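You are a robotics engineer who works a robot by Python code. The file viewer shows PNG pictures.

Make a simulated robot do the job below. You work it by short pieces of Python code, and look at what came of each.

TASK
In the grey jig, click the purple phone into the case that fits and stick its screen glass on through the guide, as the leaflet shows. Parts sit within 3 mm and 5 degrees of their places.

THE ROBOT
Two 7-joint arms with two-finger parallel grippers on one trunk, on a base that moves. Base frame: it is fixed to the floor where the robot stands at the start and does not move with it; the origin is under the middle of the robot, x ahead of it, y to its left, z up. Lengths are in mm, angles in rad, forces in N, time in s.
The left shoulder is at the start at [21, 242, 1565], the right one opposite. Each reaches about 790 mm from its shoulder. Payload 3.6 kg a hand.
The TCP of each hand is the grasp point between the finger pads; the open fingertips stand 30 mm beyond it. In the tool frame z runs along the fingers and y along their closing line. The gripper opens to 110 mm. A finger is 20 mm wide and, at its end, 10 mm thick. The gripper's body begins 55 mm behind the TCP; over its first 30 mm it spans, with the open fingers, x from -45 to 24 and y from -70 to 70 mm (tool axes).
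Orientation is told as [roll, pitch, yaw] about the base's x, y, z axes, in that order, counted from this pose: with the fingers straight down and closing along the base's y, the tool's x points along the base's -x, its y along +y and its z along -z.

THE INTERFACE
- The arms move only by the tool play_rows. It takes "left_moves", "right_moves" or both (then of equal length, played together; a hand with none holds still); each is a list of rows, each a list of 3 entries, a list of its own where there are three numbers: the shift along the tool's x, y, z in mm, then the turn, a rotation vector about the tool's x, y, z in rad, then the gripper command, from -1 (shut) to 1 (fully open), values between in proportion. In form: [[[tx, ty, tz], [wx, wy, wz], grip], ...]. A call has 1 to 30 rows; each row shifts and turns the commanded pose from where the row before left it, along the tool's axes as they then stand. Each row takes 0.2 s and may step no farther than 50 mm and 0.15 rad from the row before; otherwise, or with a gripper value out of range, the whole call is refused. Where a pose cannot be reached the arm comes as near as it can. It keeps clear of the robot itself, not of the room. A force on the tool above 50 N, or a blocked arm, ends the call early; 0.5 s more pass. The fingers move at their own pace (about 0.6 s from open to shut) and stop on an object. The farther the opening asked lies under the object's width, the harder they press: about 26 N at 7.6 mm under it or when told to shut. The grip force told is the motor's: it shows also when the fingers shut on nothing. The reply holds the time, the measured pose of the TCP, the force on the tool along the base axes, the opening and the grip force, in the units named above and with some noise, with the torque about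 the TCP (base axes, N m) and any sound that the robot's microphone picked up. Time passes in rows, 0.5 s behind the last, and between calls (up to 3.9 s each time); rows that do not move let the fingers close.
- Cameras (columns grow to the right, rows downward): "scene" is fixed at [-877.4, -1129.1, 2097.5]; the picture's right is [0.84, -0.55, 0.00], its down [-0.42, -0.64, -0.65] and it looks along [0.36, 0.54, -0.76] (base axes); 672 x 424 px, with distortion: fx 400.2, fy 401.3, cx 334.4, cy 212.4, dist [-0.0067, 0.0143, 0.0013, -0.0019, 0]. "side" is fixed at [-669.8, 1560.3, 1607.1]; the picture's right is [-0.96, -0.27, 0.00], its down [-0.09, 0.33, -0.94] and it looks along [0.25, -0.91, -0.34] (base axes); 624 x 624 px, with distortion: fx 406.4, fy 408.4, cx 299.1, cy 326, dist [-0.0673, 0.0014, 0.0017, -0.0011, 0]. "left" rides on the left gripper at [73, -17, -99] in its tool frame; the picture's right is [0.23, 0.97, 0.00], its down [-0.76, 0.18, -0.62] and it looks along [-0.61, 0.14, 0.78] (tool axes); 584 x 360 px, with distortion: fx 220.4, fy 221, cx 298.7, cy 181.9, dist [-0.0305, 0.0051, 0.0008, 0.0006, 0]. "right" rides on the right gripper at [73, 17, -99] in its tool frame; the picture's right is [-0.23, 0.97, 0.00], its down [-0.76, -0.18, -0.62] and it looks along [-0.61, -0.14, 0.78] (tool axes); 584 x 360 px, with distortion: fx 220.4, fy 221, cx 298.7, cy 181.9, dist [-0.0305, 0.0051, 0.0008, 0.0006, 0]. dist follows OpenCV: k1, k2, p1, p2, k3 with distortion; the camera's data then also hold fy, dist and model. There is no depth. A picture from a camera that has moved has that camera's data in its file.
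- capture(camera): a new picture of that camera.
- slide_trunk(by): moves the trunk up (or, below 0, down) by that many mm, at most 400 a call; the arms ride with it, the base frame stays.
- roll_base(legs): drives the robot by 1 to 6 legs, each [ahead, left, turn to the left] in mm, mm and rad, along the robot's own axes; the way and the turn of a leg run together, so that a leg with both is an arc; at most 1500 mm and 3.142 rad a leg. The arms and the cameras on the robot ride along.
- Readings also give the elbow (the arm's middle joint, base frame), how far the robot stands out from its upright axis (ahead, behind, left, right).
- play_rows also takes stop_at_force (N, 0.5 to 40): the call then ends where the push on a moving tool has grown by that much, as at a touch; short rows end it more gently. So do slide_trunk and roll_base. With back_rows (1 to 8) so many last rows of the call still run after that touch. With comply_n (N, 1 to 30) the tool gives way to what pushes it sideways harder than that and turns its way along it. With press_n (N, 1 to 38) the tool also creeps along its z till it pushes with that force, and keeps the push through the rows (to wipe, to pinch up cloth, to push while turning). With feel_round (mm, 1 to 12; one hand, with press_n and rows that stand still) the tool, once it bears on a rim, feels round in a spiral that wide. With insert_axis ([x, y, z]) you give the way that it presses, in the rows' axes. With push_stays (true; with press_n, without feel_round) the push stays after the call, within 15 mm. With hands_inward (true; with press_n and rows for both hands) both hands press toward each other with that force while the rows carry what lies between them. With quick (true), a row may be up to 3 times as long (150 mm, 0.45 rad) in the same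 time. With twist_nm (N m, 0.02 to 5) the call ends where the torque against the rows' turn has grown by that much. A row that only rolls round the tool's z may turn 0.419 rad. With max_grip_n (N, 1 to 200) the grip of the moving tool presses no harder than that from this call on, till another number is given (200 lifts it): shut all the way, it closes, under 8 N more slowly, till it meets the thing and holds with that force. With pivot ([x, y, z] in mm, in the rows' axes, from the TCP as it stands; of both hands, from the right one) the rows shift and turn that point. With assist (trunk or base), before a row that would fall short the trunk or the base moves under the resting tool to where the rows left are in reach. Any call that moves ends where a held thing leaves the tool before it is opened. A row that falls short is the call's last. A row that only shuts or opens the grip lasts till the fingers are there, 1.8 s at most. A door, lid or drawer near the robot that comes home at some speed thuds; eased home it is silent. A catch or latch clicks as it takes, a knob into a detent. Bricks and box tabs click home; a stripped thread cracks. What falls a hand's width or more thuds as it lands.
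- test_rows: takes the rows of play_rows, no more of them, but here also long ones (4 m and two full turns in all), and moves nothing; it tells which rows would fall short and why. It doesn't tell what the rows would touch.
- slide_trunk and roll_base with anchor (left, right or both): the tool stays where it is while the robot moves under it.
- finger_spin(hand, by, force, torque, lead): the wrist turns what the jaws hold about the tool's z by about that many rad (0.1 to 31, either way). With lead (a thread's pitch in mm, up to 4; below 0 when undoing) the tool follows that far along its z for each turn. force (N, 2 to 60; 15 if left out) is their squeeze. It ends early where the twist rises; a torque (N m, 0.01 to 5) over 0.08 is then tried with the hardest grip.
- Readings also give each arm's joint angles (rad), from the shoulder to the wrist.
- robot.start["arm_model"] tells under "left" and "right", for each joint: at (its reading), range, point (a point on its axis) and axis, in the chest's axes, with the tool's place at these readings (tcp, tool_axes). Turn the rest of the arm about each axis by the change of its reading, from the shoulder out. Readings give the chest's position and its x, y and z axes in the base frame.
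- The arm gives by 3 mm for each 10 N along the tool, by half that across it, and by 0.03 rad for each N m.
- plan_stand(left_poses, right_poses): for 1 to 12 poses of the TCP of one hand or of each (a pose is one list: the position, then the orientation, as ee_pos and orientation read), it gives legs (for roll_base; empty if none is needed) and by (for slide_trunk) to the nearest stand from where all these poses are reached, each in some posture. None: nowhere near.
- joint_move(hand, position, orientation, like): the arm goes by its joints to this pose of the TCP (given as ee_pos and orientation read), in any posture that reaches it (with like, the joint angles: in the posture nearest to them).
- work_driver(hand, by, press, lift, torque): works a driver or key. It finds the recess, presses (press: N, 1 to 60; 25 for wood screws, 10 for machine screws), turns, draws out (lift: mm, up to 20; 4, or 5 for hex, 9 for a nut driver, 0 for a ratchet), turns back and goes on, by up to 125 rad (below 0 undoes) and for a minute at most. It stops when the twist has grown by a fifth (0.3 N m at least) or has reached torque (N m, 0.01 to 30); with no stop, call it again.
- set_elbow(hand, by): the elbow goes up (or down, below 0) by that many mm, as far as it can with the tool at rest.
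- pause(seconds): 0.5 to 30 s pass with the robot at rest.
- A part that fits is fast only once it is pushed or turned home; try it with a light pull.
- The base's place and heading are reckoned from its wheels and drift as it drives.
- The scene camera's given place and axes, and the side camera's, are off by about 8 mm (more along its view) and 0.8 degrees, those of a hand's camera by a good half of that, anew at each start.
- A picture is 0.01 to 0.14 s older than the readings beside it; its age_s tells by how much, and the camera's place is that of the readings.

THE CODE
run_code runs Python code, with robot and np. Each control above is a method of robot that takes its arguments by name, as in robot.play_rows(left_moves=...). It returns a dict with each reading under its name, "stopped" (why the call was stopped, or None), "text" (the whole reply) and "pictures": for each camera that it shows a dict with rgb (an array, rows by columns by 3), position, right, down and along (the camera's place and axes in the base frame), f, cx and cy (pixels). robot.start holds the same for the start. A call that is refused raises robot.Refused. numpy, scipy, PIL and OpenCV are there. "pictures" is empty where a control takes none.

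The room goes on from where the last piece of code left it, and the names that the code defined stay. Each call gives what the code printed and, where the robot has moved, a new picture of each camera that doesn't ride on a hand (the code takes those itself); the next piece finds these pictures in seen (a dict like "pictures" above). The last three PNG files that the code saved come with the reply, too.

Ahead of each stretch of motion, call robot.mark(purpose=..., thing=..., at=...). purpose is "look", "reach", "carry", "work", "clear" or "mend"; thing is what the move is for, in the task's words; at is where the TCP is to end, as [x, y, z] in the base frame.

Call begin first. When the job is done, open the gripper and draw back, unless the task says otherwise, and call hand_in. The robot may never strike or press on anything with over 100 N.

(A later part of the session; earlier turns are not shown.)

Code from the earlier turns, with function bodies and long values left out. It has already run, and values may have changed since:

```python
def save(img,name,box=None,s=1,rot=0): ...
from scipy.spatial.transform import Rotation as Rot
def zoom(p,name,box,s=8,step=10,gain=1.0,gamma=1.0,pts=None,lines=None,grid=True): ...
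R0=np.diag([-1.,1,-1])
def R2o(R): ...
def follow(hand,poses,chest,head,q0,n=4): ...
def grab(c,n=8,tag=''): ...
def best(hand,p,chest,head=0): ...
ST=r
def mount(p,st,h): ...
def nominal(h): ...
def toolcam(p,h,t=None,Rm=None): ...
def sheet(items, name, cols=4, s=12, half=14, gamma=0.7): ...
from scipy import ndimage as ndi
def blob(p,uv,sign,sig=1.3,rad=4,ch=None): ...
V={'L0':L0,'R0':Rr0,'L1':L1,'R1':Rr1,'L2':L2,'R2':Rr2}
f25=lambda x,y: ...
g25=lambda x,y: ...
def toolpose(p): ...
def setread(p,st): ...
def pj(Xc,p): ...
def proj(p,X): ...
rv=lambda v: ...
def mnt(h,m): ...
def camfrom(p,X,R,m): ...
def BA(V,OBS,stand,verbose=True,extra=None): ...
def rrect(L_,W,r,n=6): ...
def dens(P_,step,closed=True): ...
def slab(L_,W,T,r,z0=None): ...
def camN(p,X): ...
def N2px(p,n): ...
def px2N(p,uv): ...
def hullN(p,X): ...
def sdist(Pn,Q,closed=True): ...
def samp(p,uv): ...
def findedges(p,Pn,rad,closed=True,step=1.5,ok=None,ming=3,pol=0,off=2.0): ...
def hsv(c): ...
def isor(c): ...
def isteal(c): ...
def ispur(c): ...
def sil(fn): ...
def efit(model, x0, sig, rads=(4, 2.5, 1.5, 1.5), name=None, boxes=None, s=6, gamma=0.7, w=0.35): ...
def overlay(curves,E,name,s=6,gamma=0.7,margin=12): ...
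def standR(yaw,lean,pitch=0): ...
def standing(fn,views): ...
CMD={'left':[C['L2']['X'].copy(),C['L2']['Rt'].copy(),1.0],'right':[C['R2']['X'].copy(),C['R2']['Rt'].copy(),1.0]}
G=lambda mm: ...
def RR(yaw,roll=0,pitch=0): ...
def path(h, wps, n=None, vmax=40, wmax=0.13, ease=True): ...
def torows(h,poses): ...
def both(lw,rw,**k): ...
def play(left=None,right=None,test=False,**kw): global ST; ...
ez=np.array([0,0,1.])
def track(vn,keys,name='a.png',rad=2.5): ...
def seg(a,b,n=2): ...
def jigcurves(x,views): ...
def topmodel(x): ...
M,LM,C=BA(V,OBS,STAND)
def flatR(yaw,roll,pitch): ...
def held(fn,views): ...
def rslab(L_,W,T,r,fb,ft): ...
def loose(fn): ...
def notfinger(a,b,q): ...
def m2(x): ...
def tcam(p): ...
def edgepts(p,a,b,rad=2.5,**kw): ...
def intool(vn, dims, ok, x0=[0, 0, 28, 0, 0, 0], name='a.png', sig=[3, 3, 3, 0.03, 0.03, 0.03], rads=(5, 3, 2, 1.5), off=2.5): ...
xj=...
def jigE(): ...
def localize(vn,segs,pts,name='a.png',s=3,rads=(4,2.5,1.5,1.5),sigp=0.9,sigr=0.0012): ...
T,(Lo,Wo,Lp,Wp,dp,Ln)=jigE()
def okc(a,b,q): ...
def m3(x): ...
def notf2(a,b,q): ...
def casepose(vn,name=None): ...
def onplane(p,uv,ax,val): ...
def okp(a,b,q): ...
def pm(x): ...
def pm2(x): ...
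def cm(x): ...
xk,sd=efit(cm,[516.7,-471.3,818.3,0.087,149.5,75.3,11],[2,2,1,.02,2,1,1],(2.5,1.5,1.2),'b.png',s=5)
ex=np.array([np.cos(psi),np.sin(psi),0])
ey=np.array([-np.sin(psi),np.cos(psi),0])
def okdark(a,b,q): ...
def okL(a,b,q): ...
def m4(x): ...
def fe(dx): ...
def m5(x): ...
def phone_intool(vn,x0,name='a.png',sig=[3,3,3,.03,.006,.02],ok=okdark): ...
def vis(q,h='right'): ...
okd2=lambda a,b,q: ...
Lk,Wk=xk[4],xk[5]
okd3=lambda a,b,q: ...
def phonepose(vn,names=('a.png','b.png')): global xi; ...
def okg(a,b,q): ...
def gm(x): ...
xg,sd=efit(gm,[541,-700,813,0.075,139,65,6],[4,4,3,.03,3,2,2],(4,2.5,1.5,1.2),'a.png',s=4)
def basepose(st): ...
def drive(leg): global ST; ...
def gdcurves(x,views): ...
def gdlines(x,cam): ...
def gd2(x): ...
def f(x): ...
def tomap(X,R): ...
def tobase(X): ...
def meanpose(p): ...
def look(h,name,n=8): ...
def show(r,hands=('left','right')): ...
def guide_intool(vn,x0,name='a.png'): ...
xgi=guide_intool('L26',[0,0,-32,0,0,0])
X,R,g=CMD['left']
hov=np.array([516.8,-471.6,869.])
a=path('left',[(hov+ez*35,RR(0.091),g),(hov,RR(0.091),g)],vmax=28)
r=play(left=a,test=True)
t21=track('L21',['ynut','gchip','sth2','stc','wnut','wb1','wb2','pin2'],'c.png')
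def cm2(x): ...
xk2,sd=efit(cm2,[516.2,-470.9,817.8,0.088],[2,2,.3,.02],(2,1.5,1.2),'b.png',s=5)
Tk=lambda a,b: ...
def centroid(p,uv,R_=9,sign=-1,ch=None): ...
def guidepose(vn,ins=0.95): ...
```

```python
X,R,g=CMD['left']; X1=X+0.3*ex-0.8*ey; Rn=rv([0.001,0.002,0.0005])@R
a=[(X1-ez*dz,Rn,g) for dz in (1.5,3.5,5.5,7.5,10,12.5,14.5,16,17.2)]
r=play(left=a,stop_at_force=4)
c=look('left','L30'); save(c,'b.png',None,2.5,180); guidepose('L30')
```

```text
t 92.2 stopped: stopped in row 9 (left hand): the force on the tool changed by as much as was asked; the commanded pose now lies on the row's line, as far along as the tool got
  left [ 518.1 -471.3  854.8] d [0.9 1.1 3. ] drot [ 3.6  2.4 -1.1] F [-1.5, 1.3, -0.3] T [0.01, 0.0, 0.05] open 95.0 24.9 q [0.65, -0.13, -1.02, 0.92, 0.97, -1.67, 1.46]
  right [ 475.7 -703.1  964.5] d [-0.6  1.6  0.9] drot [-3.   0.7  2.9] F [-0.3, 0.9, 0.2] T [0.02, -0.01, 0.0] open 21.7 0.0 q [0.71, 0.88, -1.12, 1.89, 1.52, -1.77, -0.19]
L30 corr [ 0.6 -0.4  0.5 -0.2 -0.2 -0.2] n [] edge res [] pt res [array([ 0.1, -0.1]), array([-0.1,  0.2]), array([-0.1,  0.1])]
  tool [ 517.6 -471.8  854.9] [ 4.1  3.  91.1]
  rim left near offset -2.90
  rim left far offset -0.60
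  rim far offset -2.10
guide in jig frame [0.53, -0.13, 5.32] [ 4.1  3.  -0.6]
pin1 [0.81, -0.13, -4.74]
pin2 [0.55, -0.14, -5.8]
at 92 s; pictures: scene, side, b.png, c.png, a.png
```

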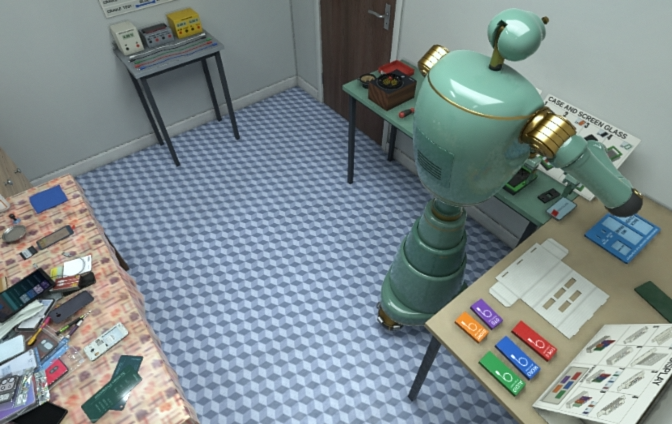

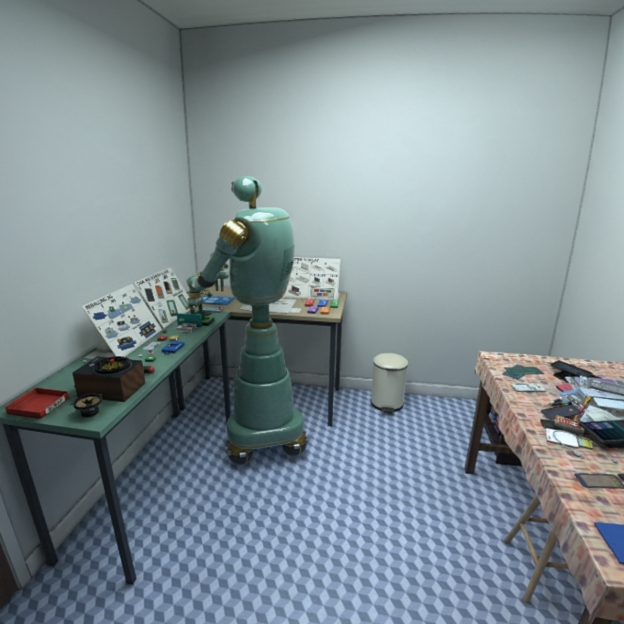

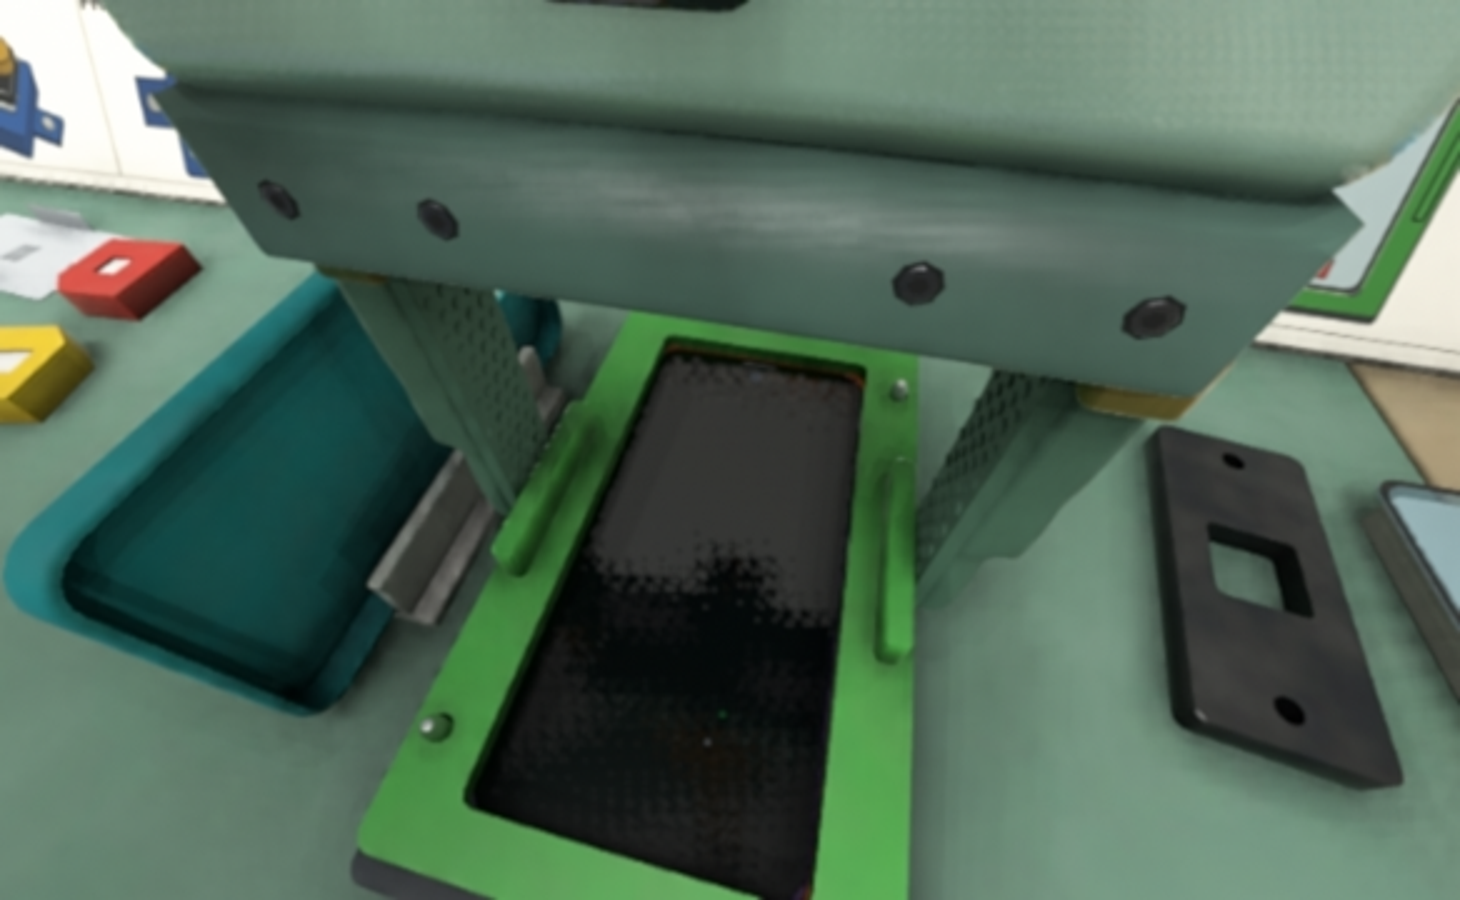

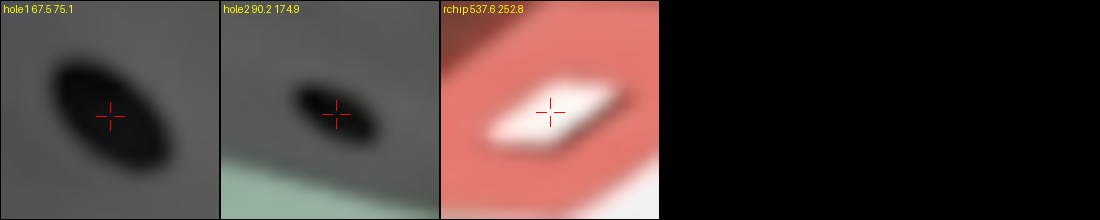

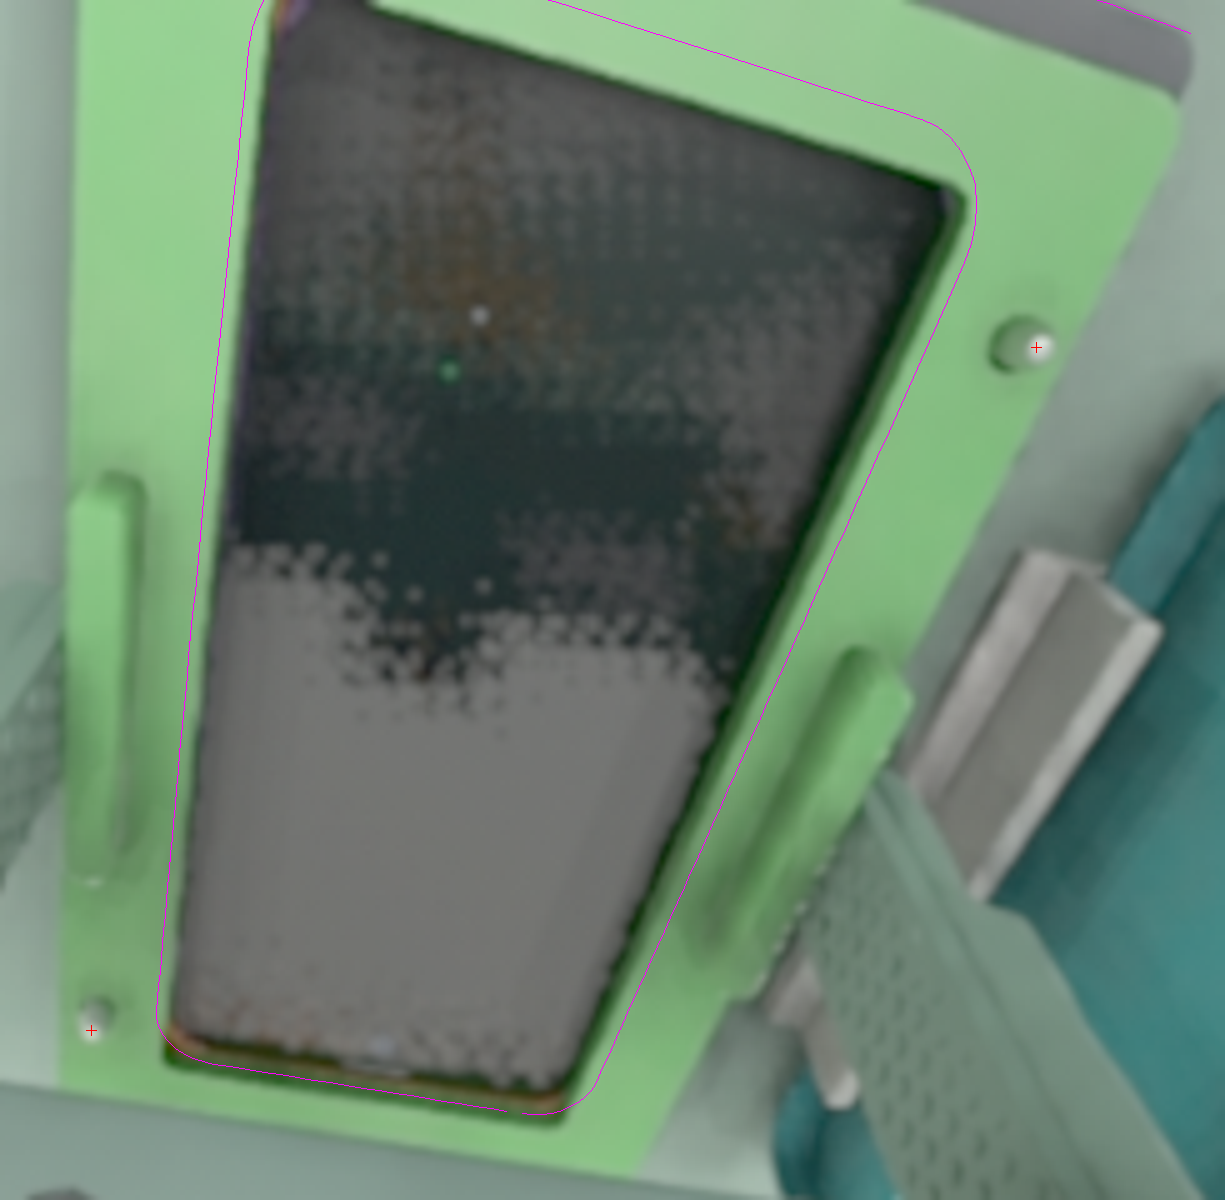

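```python
print(ST['text'])
look('left','L31'); look('right','R31')
save(V['L31'],'a.png',None,2.5,180); save(V['R31'],'b.png',None,2.5,180)
print(C['L31']['X'],C['R31']['X'],R2o(C['L31']['Rt']),R2o(C['R31']['Rt']))
```

```text
time: 92.2
left_ee_pos: [526.5, -467.9, 854.8]
left_orientation: [0.005, 0.004, 0.106]
left_contact_force: [-1.5, 1.3, -0.3]
left_wrist_torque: [0.01, 0.0, 0.05]
left_opening: 95.0
left_finger_force: 24.9
left_joint angles: [0.653, -0.126, -1.018, 0.92, 0.967, -1.672, 1.456]
left_elbow: [329.4, -267.7, 1123.6]
right_ee_pos: [487.7, -700.4, 964.5]
right_orientation: [0.001, 0.003, 1.674]
right_contact_force: [-0.3, 0.9, 0.2]
right_wrist_torque: [0.02, -0.01, 0.0]
right_opening: 21.7
right_finger_force: 0.0
right_joint angles: [0.709, 0.883, -1.122, 1.894, 1.522, -1.77, -0.194]
right_elbow: [297.6, -914.1, 1201.0]
left joints allow a turn about the tool's z of: [4.538, -1.396]
trunk travel left (down, up): [-477.0, 286.0]
robot x, y, heading: [109.2, -450.0, 0.016]
stands out: [468.0, 288.0, 301.0, 541.0]
chest position: [123.8, -451.7, 1364.3]
chest axes: [[0.9992, 0.0187, -0.0358], [-0.0188, 0.9998, 0.0001], [0.0358, 0.0006, 0.9994]]
stopped in row 9 (left hand): the force on the tool changed by as much as was asked; the commanded pose now lies on the row's line, as far along as the tool got
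[ 516.9 -471.4  854.4] [ 476.1 -703.9  964.1] [0.  0.  0.1] [-0.   0.   1.7]
at 92 s; pictures: a.png, b.png
```

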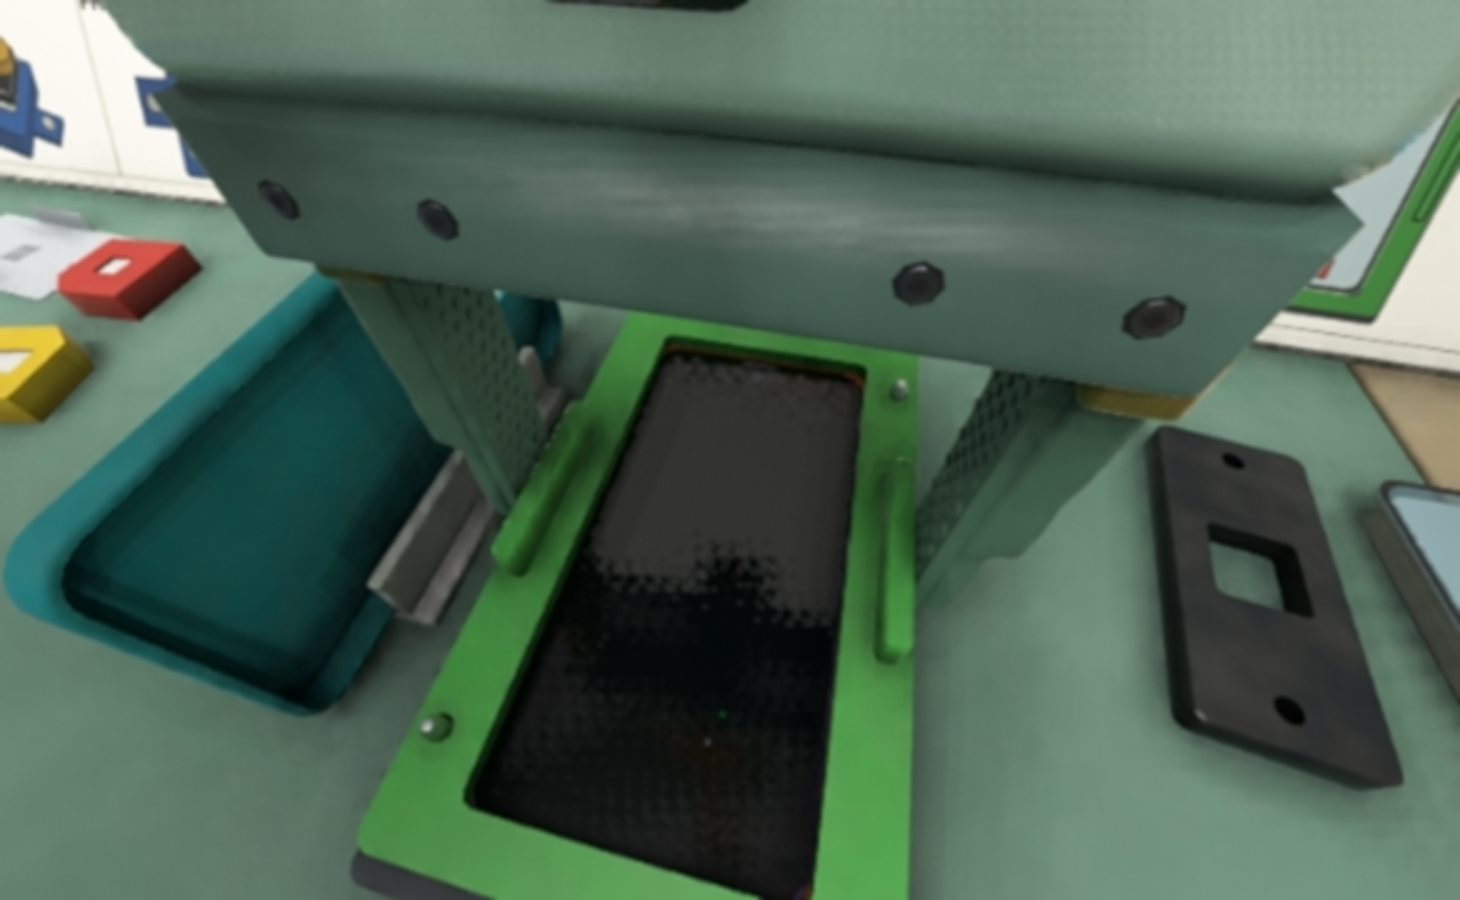

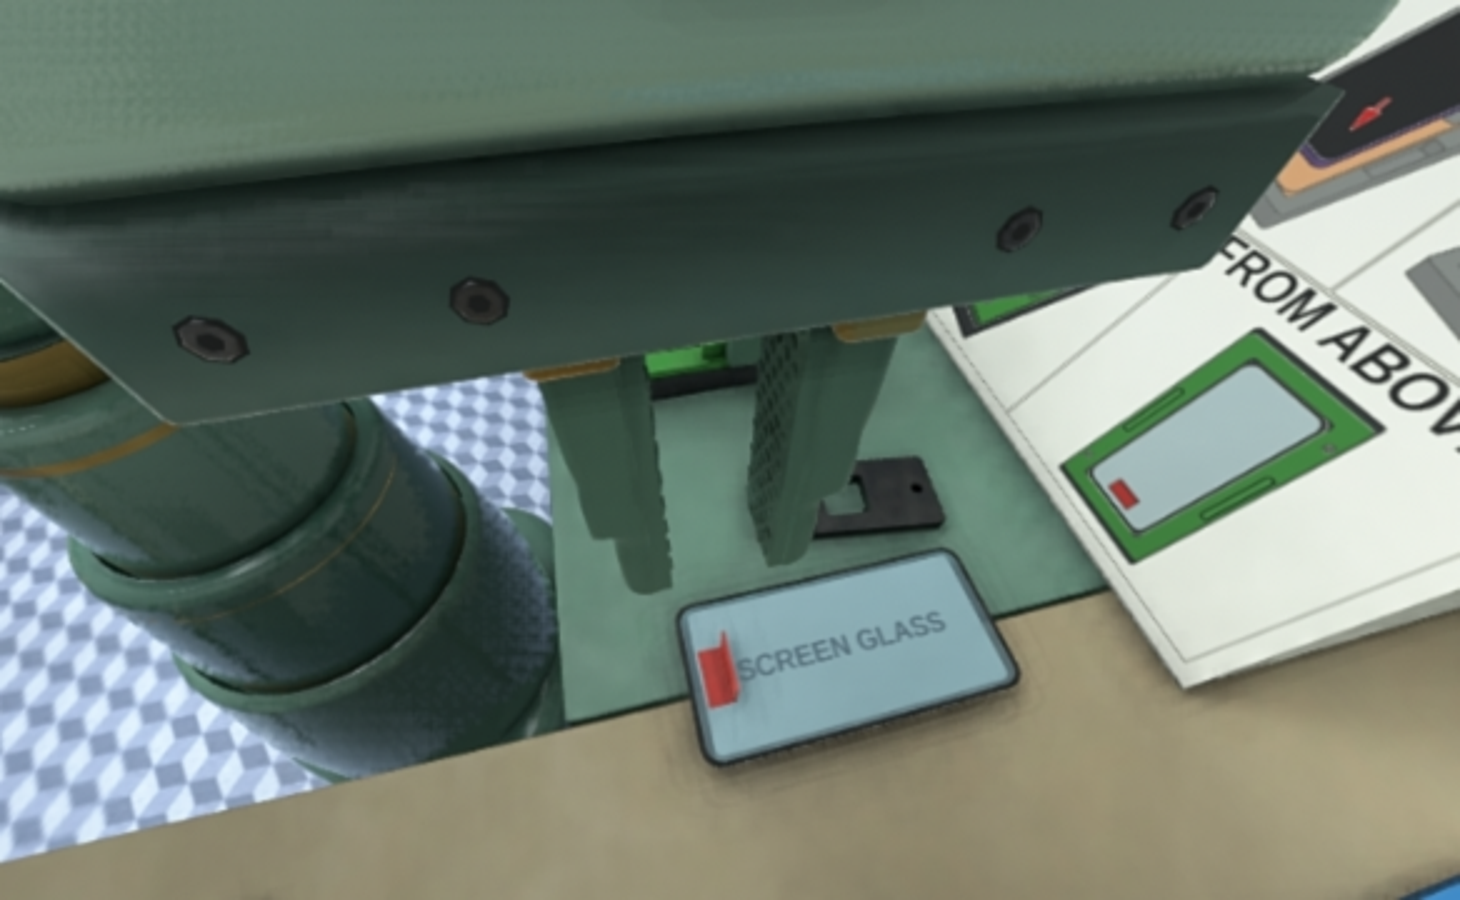

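```python
print(M)
np.set_printoptions(precision=4,suppress=True)
print(xg)
p=C['R31']
Rg=rv([0,0,xg[3]])
o=rrect(xg[4],xg[5],xg[6],10); Xo=np.c_[o,np.zeros(len(o))]@Rg.T+xg[:3]
tabc=np.array([484.9,-702.8,812.3])
tb=np.array([[0,-12,0],[0,12,0],[0,12,20],[0,-12,20],[0,-12,0]])@Rg.T+tabc
zoom(p,'a.png',(165,40,325,150),9,lines=[proj(p,dens(Xo,3)),proj(p,tb)],grid=False)
zoom(p,'b.png',(165,40,325,150),9,grid=True)
```

```text
{'left': array([-3. ,  0.7,  3.7, -0. ,  0. , -0. ]), 'right': array([-8.7, -2.1,  6.5,  0. ,  0. , -0. ])}
[ 535.6978 -697.0972  812.2576    0.0908  133.307    62.6521    5.8805]
at 92 s; pictures: a.png, b.png
```

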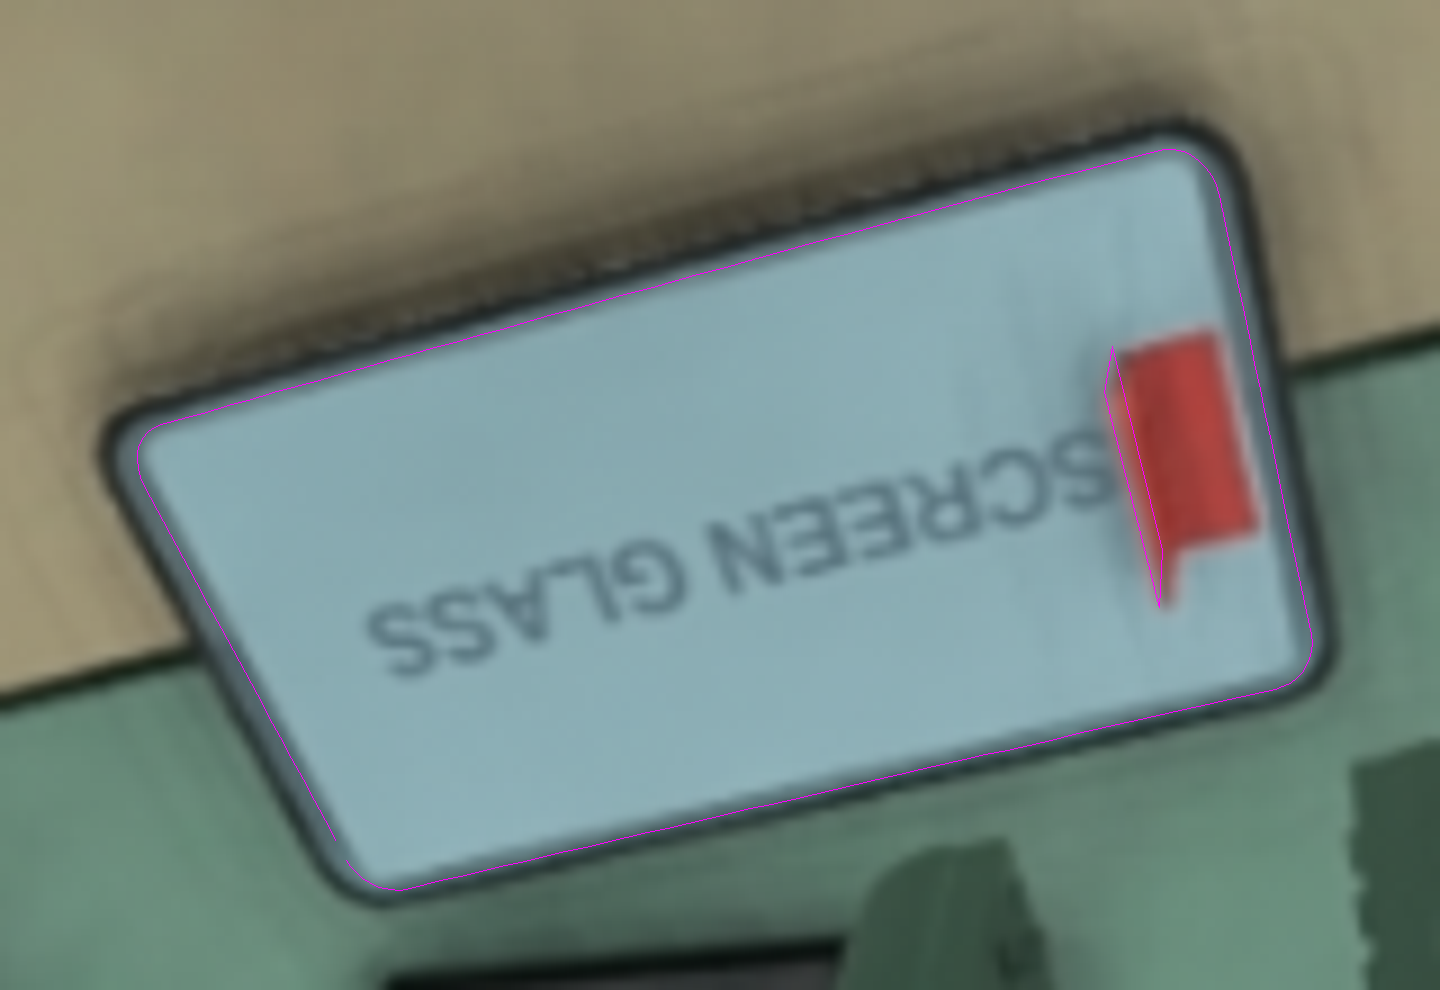

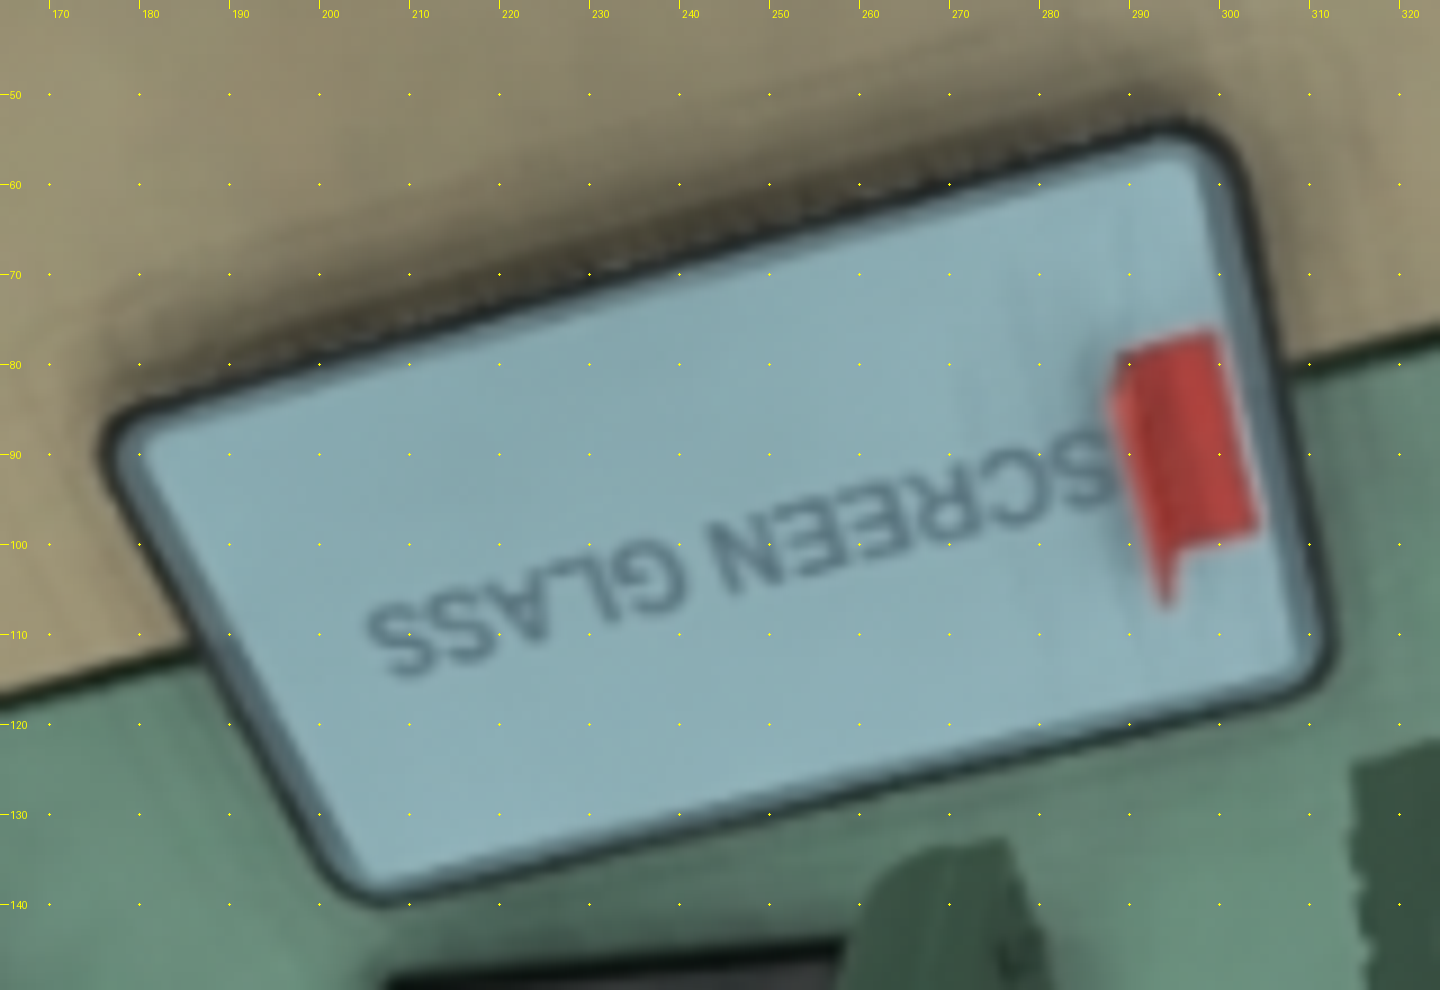

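```python
for k in V:
    if k in C: print(k, C[k]['X'].round(1), R2o(C[k]['Rt']).round(2))
def gout(x,views):
    o=rrect(x[4],x[5],x[6],10); X=np.c_[o,np.zeros(len(o))]@rv([0,0,x[3]]).T+x[:3]
    return [(C[v],hullN(C[v],X),True,dict(pol=1,ming=4)) for v in views]
xo,sd=efit(lambda x:gout(x,['R31']),[535.7,-697.1,812.3,0.0908,142,68,8],[3,3,.01,.02,3,3,2],(2.5,1.5,1.2),'a.png',s=9)
print(xo,sd)
```

```text
L0 [ 409.2    2.  1152.2] [ 0. -0.  0.]
R0 [ 341.7 -451.3 1154.3] [-0.    0.    0.01]
L1 [ 521.4 -427.6 1152.9] [0. 0. 0.]
R1 [ 454.3 -880.7 1153.8] [-0.    0.    0.01]
L2 [ 521.2 -428.   953.4] [ 0.   -0.    0.01]
R2 [ 454.2 -879.7  954.3] [-0.   -0.    0.01]
L3 [ 477.7 -316.9  924.7] [-0.   -0.    0.09]
R3 [ 502.7 -560.8 1059.9] [-0.    0.    0.09]
L4 [ 477.2 -317.1  887.9] [-0.    0.    0.09]
L5 [ 478.3 -426.7  984.2] [-1.57  0.    0.09]
R5 [ 517.9 -471.6 1047.4] [-0.    0.    0.09]
L6 [ 477.9 -425.5  986.5] [-1.54  0.    0.09]
R6 [ 516.9 -468.3 1012.4] [ 0.   -0.    0.09]
L7 [ 472.6 -280.4  954.2] [-0.    0.    0.09]
R7 [ 515.9 -471.3  860.3] [ 0.   -0.    0.09]
R8 [ 516.6 -471.2  849.3] [-0.    0.    0.09]
L8 [ 473.2 -280.6  954.3] [-0.    0.    0.09]
R9 [ 516.5 -471.8  848.5] [-0.   -0.    0.09]
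L9 [ 472.3 -280.3  954.2] [-0.    0.    0.09]
R10 [ 515.9 -471.6  840.1] [0.01 0.01 0.09]
R11 [ 515.2 -546.6 1044.9] [ 0.   -0.    0.09]
L11 [ 486.9 -355.5  920.4] [0.   0.   0.08]
L12 [ 487.  -353.7  882.9] [-0.    0.    0.09]
L13 [ 483.9 -432.3  984.9] [-1.57  0.    0.09]
R13 [ 515.1 -471.8 1048.7] [-0.    0.    0.09]
L14 [ 484.  -432.3  984.9] [-1.57 -0.    0.09]
R14 [ 517.5 -472.5 1013.8] [-0.   -0.    0.09]
R15 [ 517.9 -470.9 1014.2] [-0.   -0.    0.09]
L16 [ 494.9 -285.2  965.1] [ 0.   -0.    0.09]
R16 [ 520.4 -473.2  858.4] [-0.    0.    0.09]
R17 [ 518.9 -471.5  855.3] [-0.    0.01  0.09]
R18 [ 518.  -470.8  848.6] [0.   0.   0.09]
R19 [ 514.8 -471.6  874. ] [-0.   -0.    0.09]
L19 [ 494.8 -285.4  965.2] [ 0.   -0.    0.09]
R20 [ 517.1 -471.1  848.6] [-0.   -0.    0.09]
L20 [ 494.5 -285.4  965.5] [ 0.   -0.    0.09]
R21 [ 483.3 -680.9  963. ] [-0.    0.    1.66]
L21 [ 495.1 -285.3  965.1] [ 0.   -0.    0.09]
L22 [555.2 162.8 964.3] [ 0.   -0.   -0.09]
L23 [695.8 380.  897.2] [ 0.    0.   -1.49]
L24 [698.6 380.7 843.7] [ 0.05 -0.01 -1.49]
L25 [719.  357.3 853.7] [-0.   -0.   -1.52]
L26 [716.3 359.8 835.8] [ 0.   -0.   -1.52]
L27 [548.9   4.6 968.8] [-0.   -0.   -0.09]
L28 [ 511.9 -465.4  968.3] [ 0.   -0.    0.08]
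R28 [ 476.2 -704.7  963.6] [0.   0.   1.66]
L29 [ 516.3 -470.8  868.6] [-0.   -0.    0.09]
L30 [ 517.6 -471.8  854.9] [0.   0.   0.09]
L31 [ 516.9 -471.4  854.4] [0.   0.   0.09]
R31 [ 476.1 -703.9  964.1] [-0.    0.    1.66]
n [260] med |res| 0.09
[ 536.3265 -697.1974  812.3       0.0904  141.697    67.9497    8.3614] [0.0882 0.0622 0.01   0.0014 0.1953 0.1273 0.4451]
at 92 s; pictures: a.png
```

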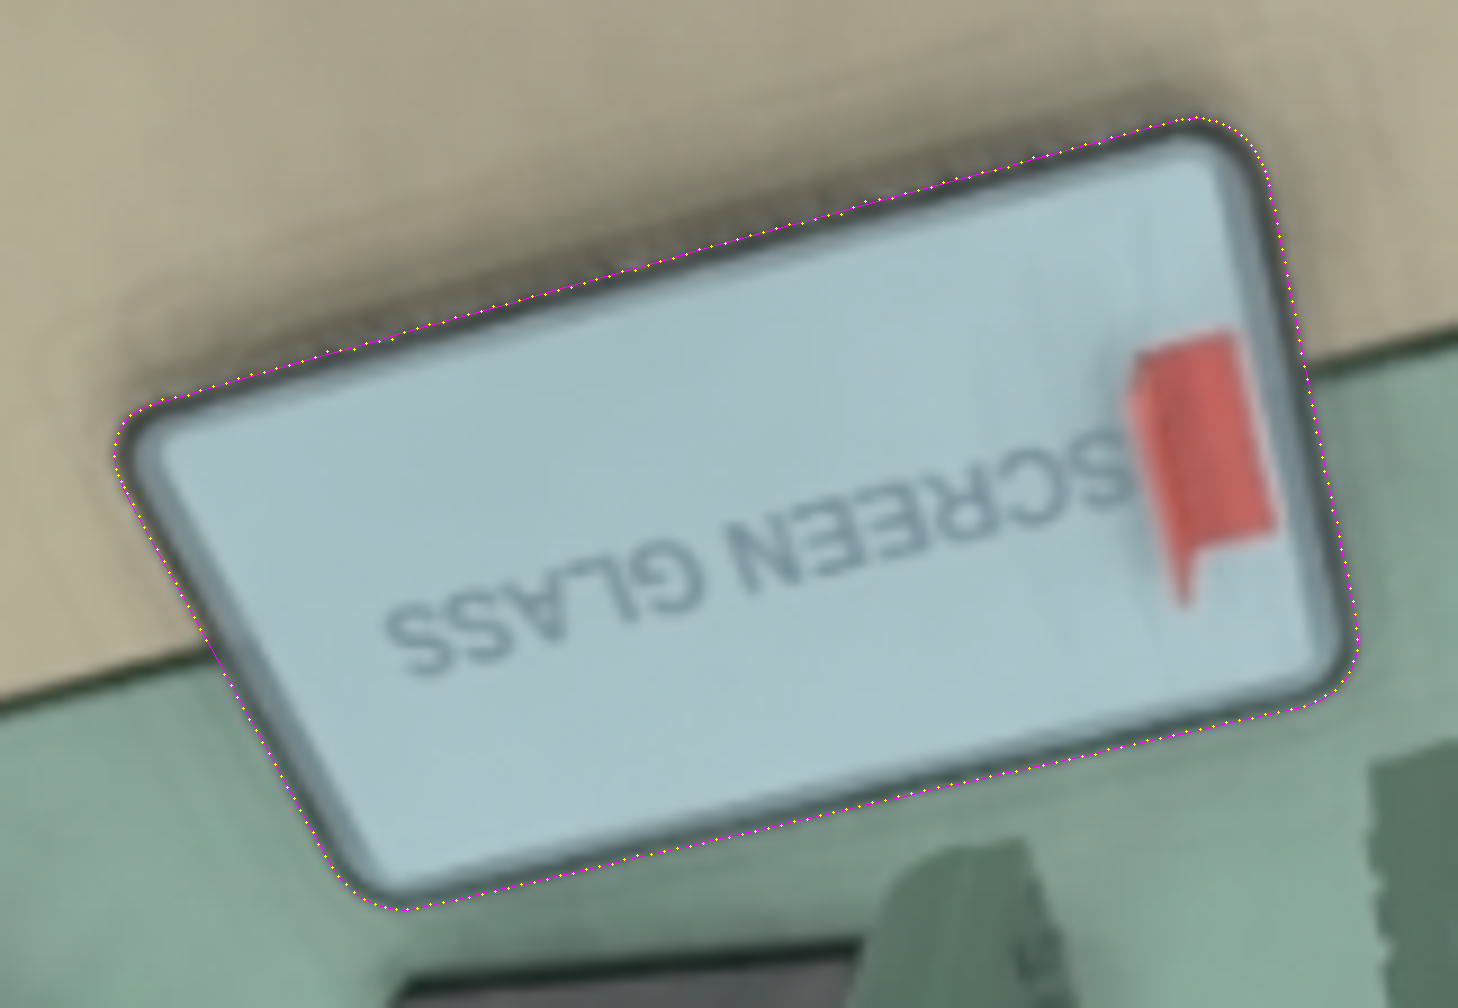

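```python
CMD['left'][0][2]=854.7
X0,Rl,_=CMD['left']; X0=X0.copy()
tgt=np.array([495,-290,960.])
robot.mark(purpose='clear',thing='green guide',at=tobase(tgt).tolist())
g=G(106)
first=[(X0,Rl,g)]
sv=CMD['left']; CMD['left']=[X0,Rl,g]
ps=path('left',[(X0+[0,0,35],Rl,g),(X0+[-1,3,75],Rl,g),(np.array([508,-400,958.]),RR(0.0),g),(tgt,RR(-0.2),g)],vmax=40)
CMD['left']=sv
for p_ in ps: print(p_[0].round(1))
r=play(left=first+ps)
look('left','L32'); save(V['L32'],'a.png',None,2.5,180)
```

```text
[ 517.2 -472.4  873.4]
[ 516.8 -471.4  912.9]
[ 514.9 -461.   939.7]
[ 510.5 -421.7  955. ]
[ 506.  -383.2  958.6]
[ 501.7 -346.7  959.5]
[ 497.3 -309.2  959.9]
[ 495. -290.  960.]
t 94.7 stopped: None
  left [ 494.9799 -292.074   958.5   ] d [-0.0201 -2.074  -1.5   ] drot [-6.8804 -3.696  -3.5974] F [-0.2, -0.6, 0.1] T [-0.01, 0.01, 0.01] open 105.8 0.0 q [0.49, 0.42, -0.76, 1.77, 1.42, -2.24, 1.39]
  right [ 475.7727 -703.1246  964.5   ] d [-0.4643  1.5496  0.8712] drot [-2.973   0.6858  2.9006] F [-0.4, -0.7, -0.5] T [0.02, 0.02, 0.01] open 21.7 0.0 q [0.71, 0.88, -1.12, 1.89, 1.52, -1.77, -0.19]
at 95 s; pictures: scene, side, a.png
```

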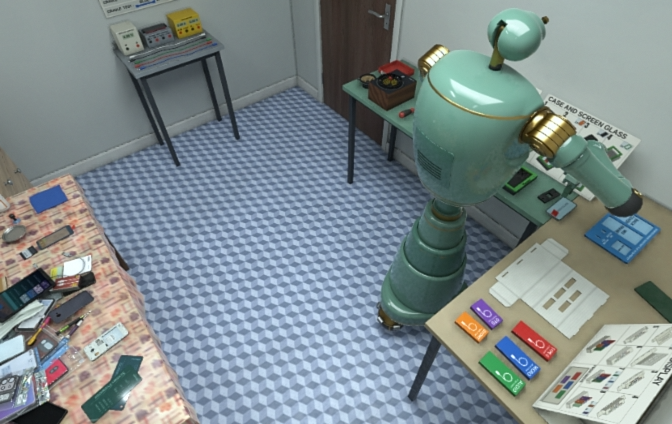

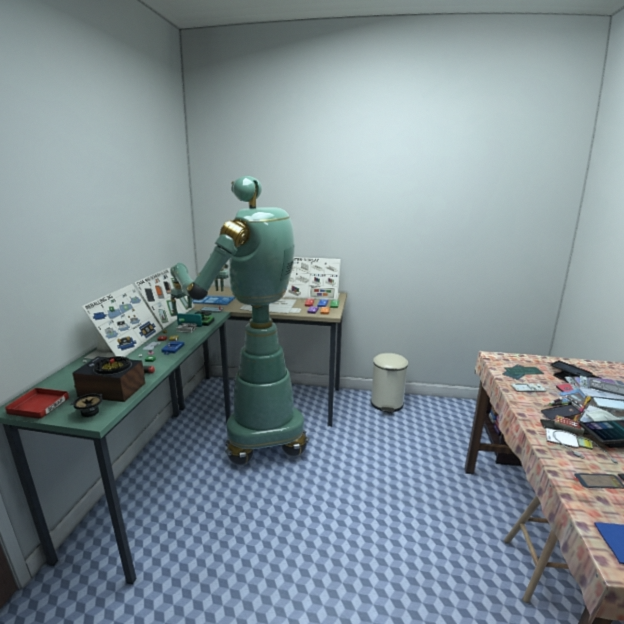

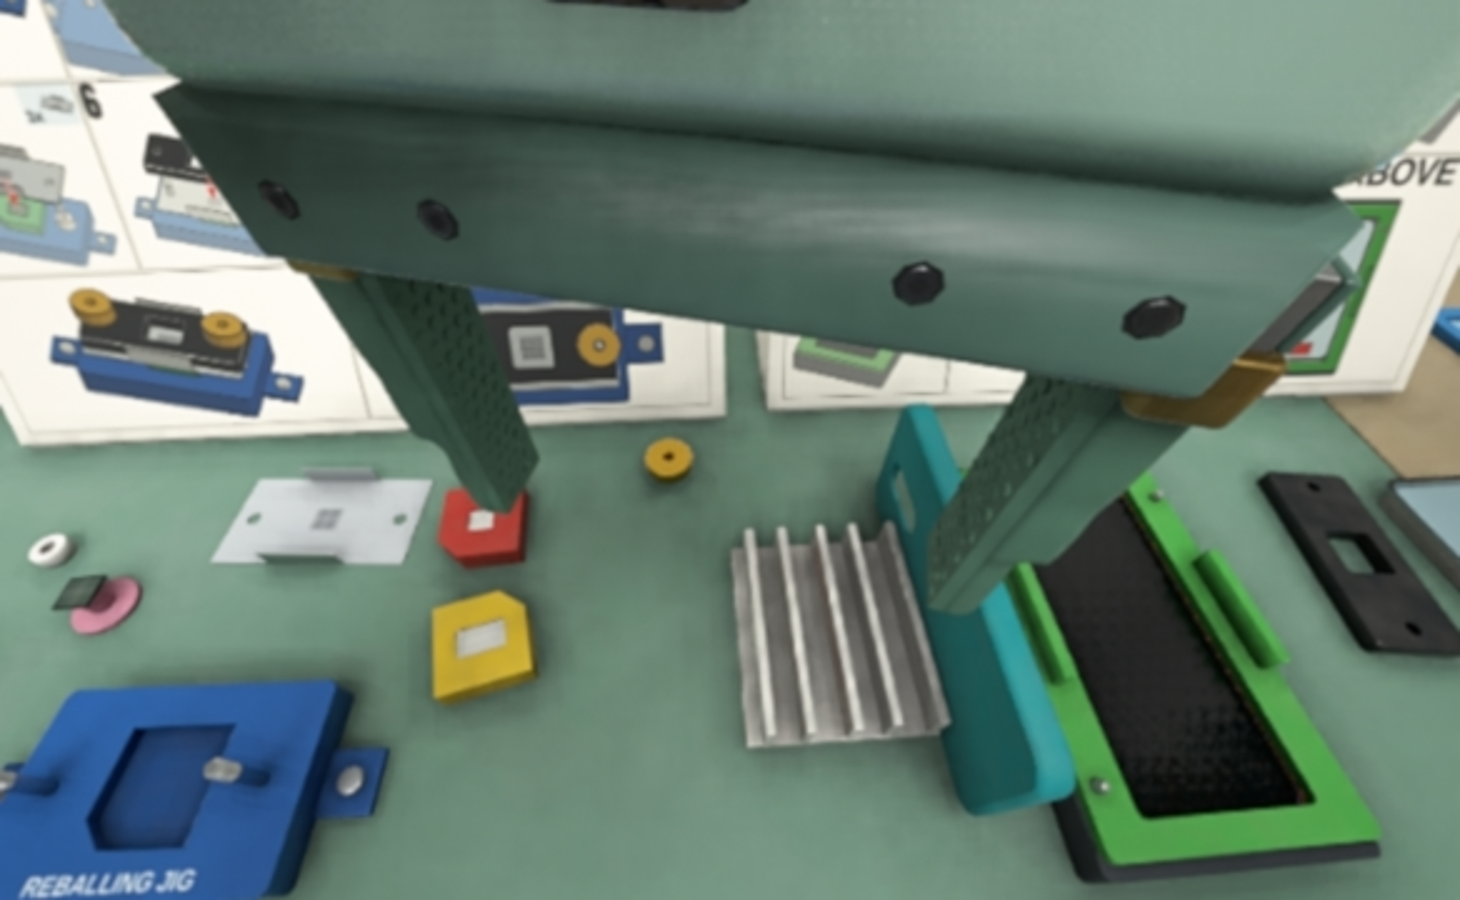

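```python
yg=0.0904+np.pi/2
tgt=np.array([485.0,-702.2,872.])
robot.mark(purpose='reach',thing='screen glass (red tab)',at=tobase([485.0,-702.2,845.5]).tolist())
ps=path('right',[(np.array([483,-702.6,920.]),RR(yg),G(22)),(tgt,RR(yg),G(22))],vmax=30)
r=play(right=ps)
look('right','R33'); look('left','L33'); save(V['R33'],'a.png',None,2.5,180)
xo2,sd=efit(lambda x:gout(x,['R31','R33']),xo,[3,3,2,.02,3,3,2],(2.5,1.5,1.2),'b.png',s=5)
print(xo2,sd)
```

```text
t 96.2 stopped: None
  left [ 495.3768 -292.2802  959.    ] d [ 0.3768 -2.2802 -1.    ] drot [-4.519  -2.1397 -2.5884] F [0.0, 0.3, 0.6] T [-0.02, -0.01, 0.01] open 105.8 0.0 q [0.49, 0.42, -0.76, 1.77, 1.43, -2.24, 1.4]
  right [ 484.8872 -702.2665  874.1   ] d [-0.1128 -0.0665  2.1   ] drot [-0.2786  2.987   5.2213] F [-0.5, -0.6, 0.0] T [0.02, 0.03, 0.0] open 21.7 0.0 q [0.61, 0.74, -1.14, 1.6, 1.31, -1.54, -0.41]
n [256, 308] med |res| 0.11
[ 535.6604 -697.4687  813.637     0.0922  140.7454   67.3116    7.8355] [0.1668 0.1725 0.4185 0.0008 0.3749 0.1673 0.2898]
at 96 s; pictures: scene, side, a.png, b.png
```

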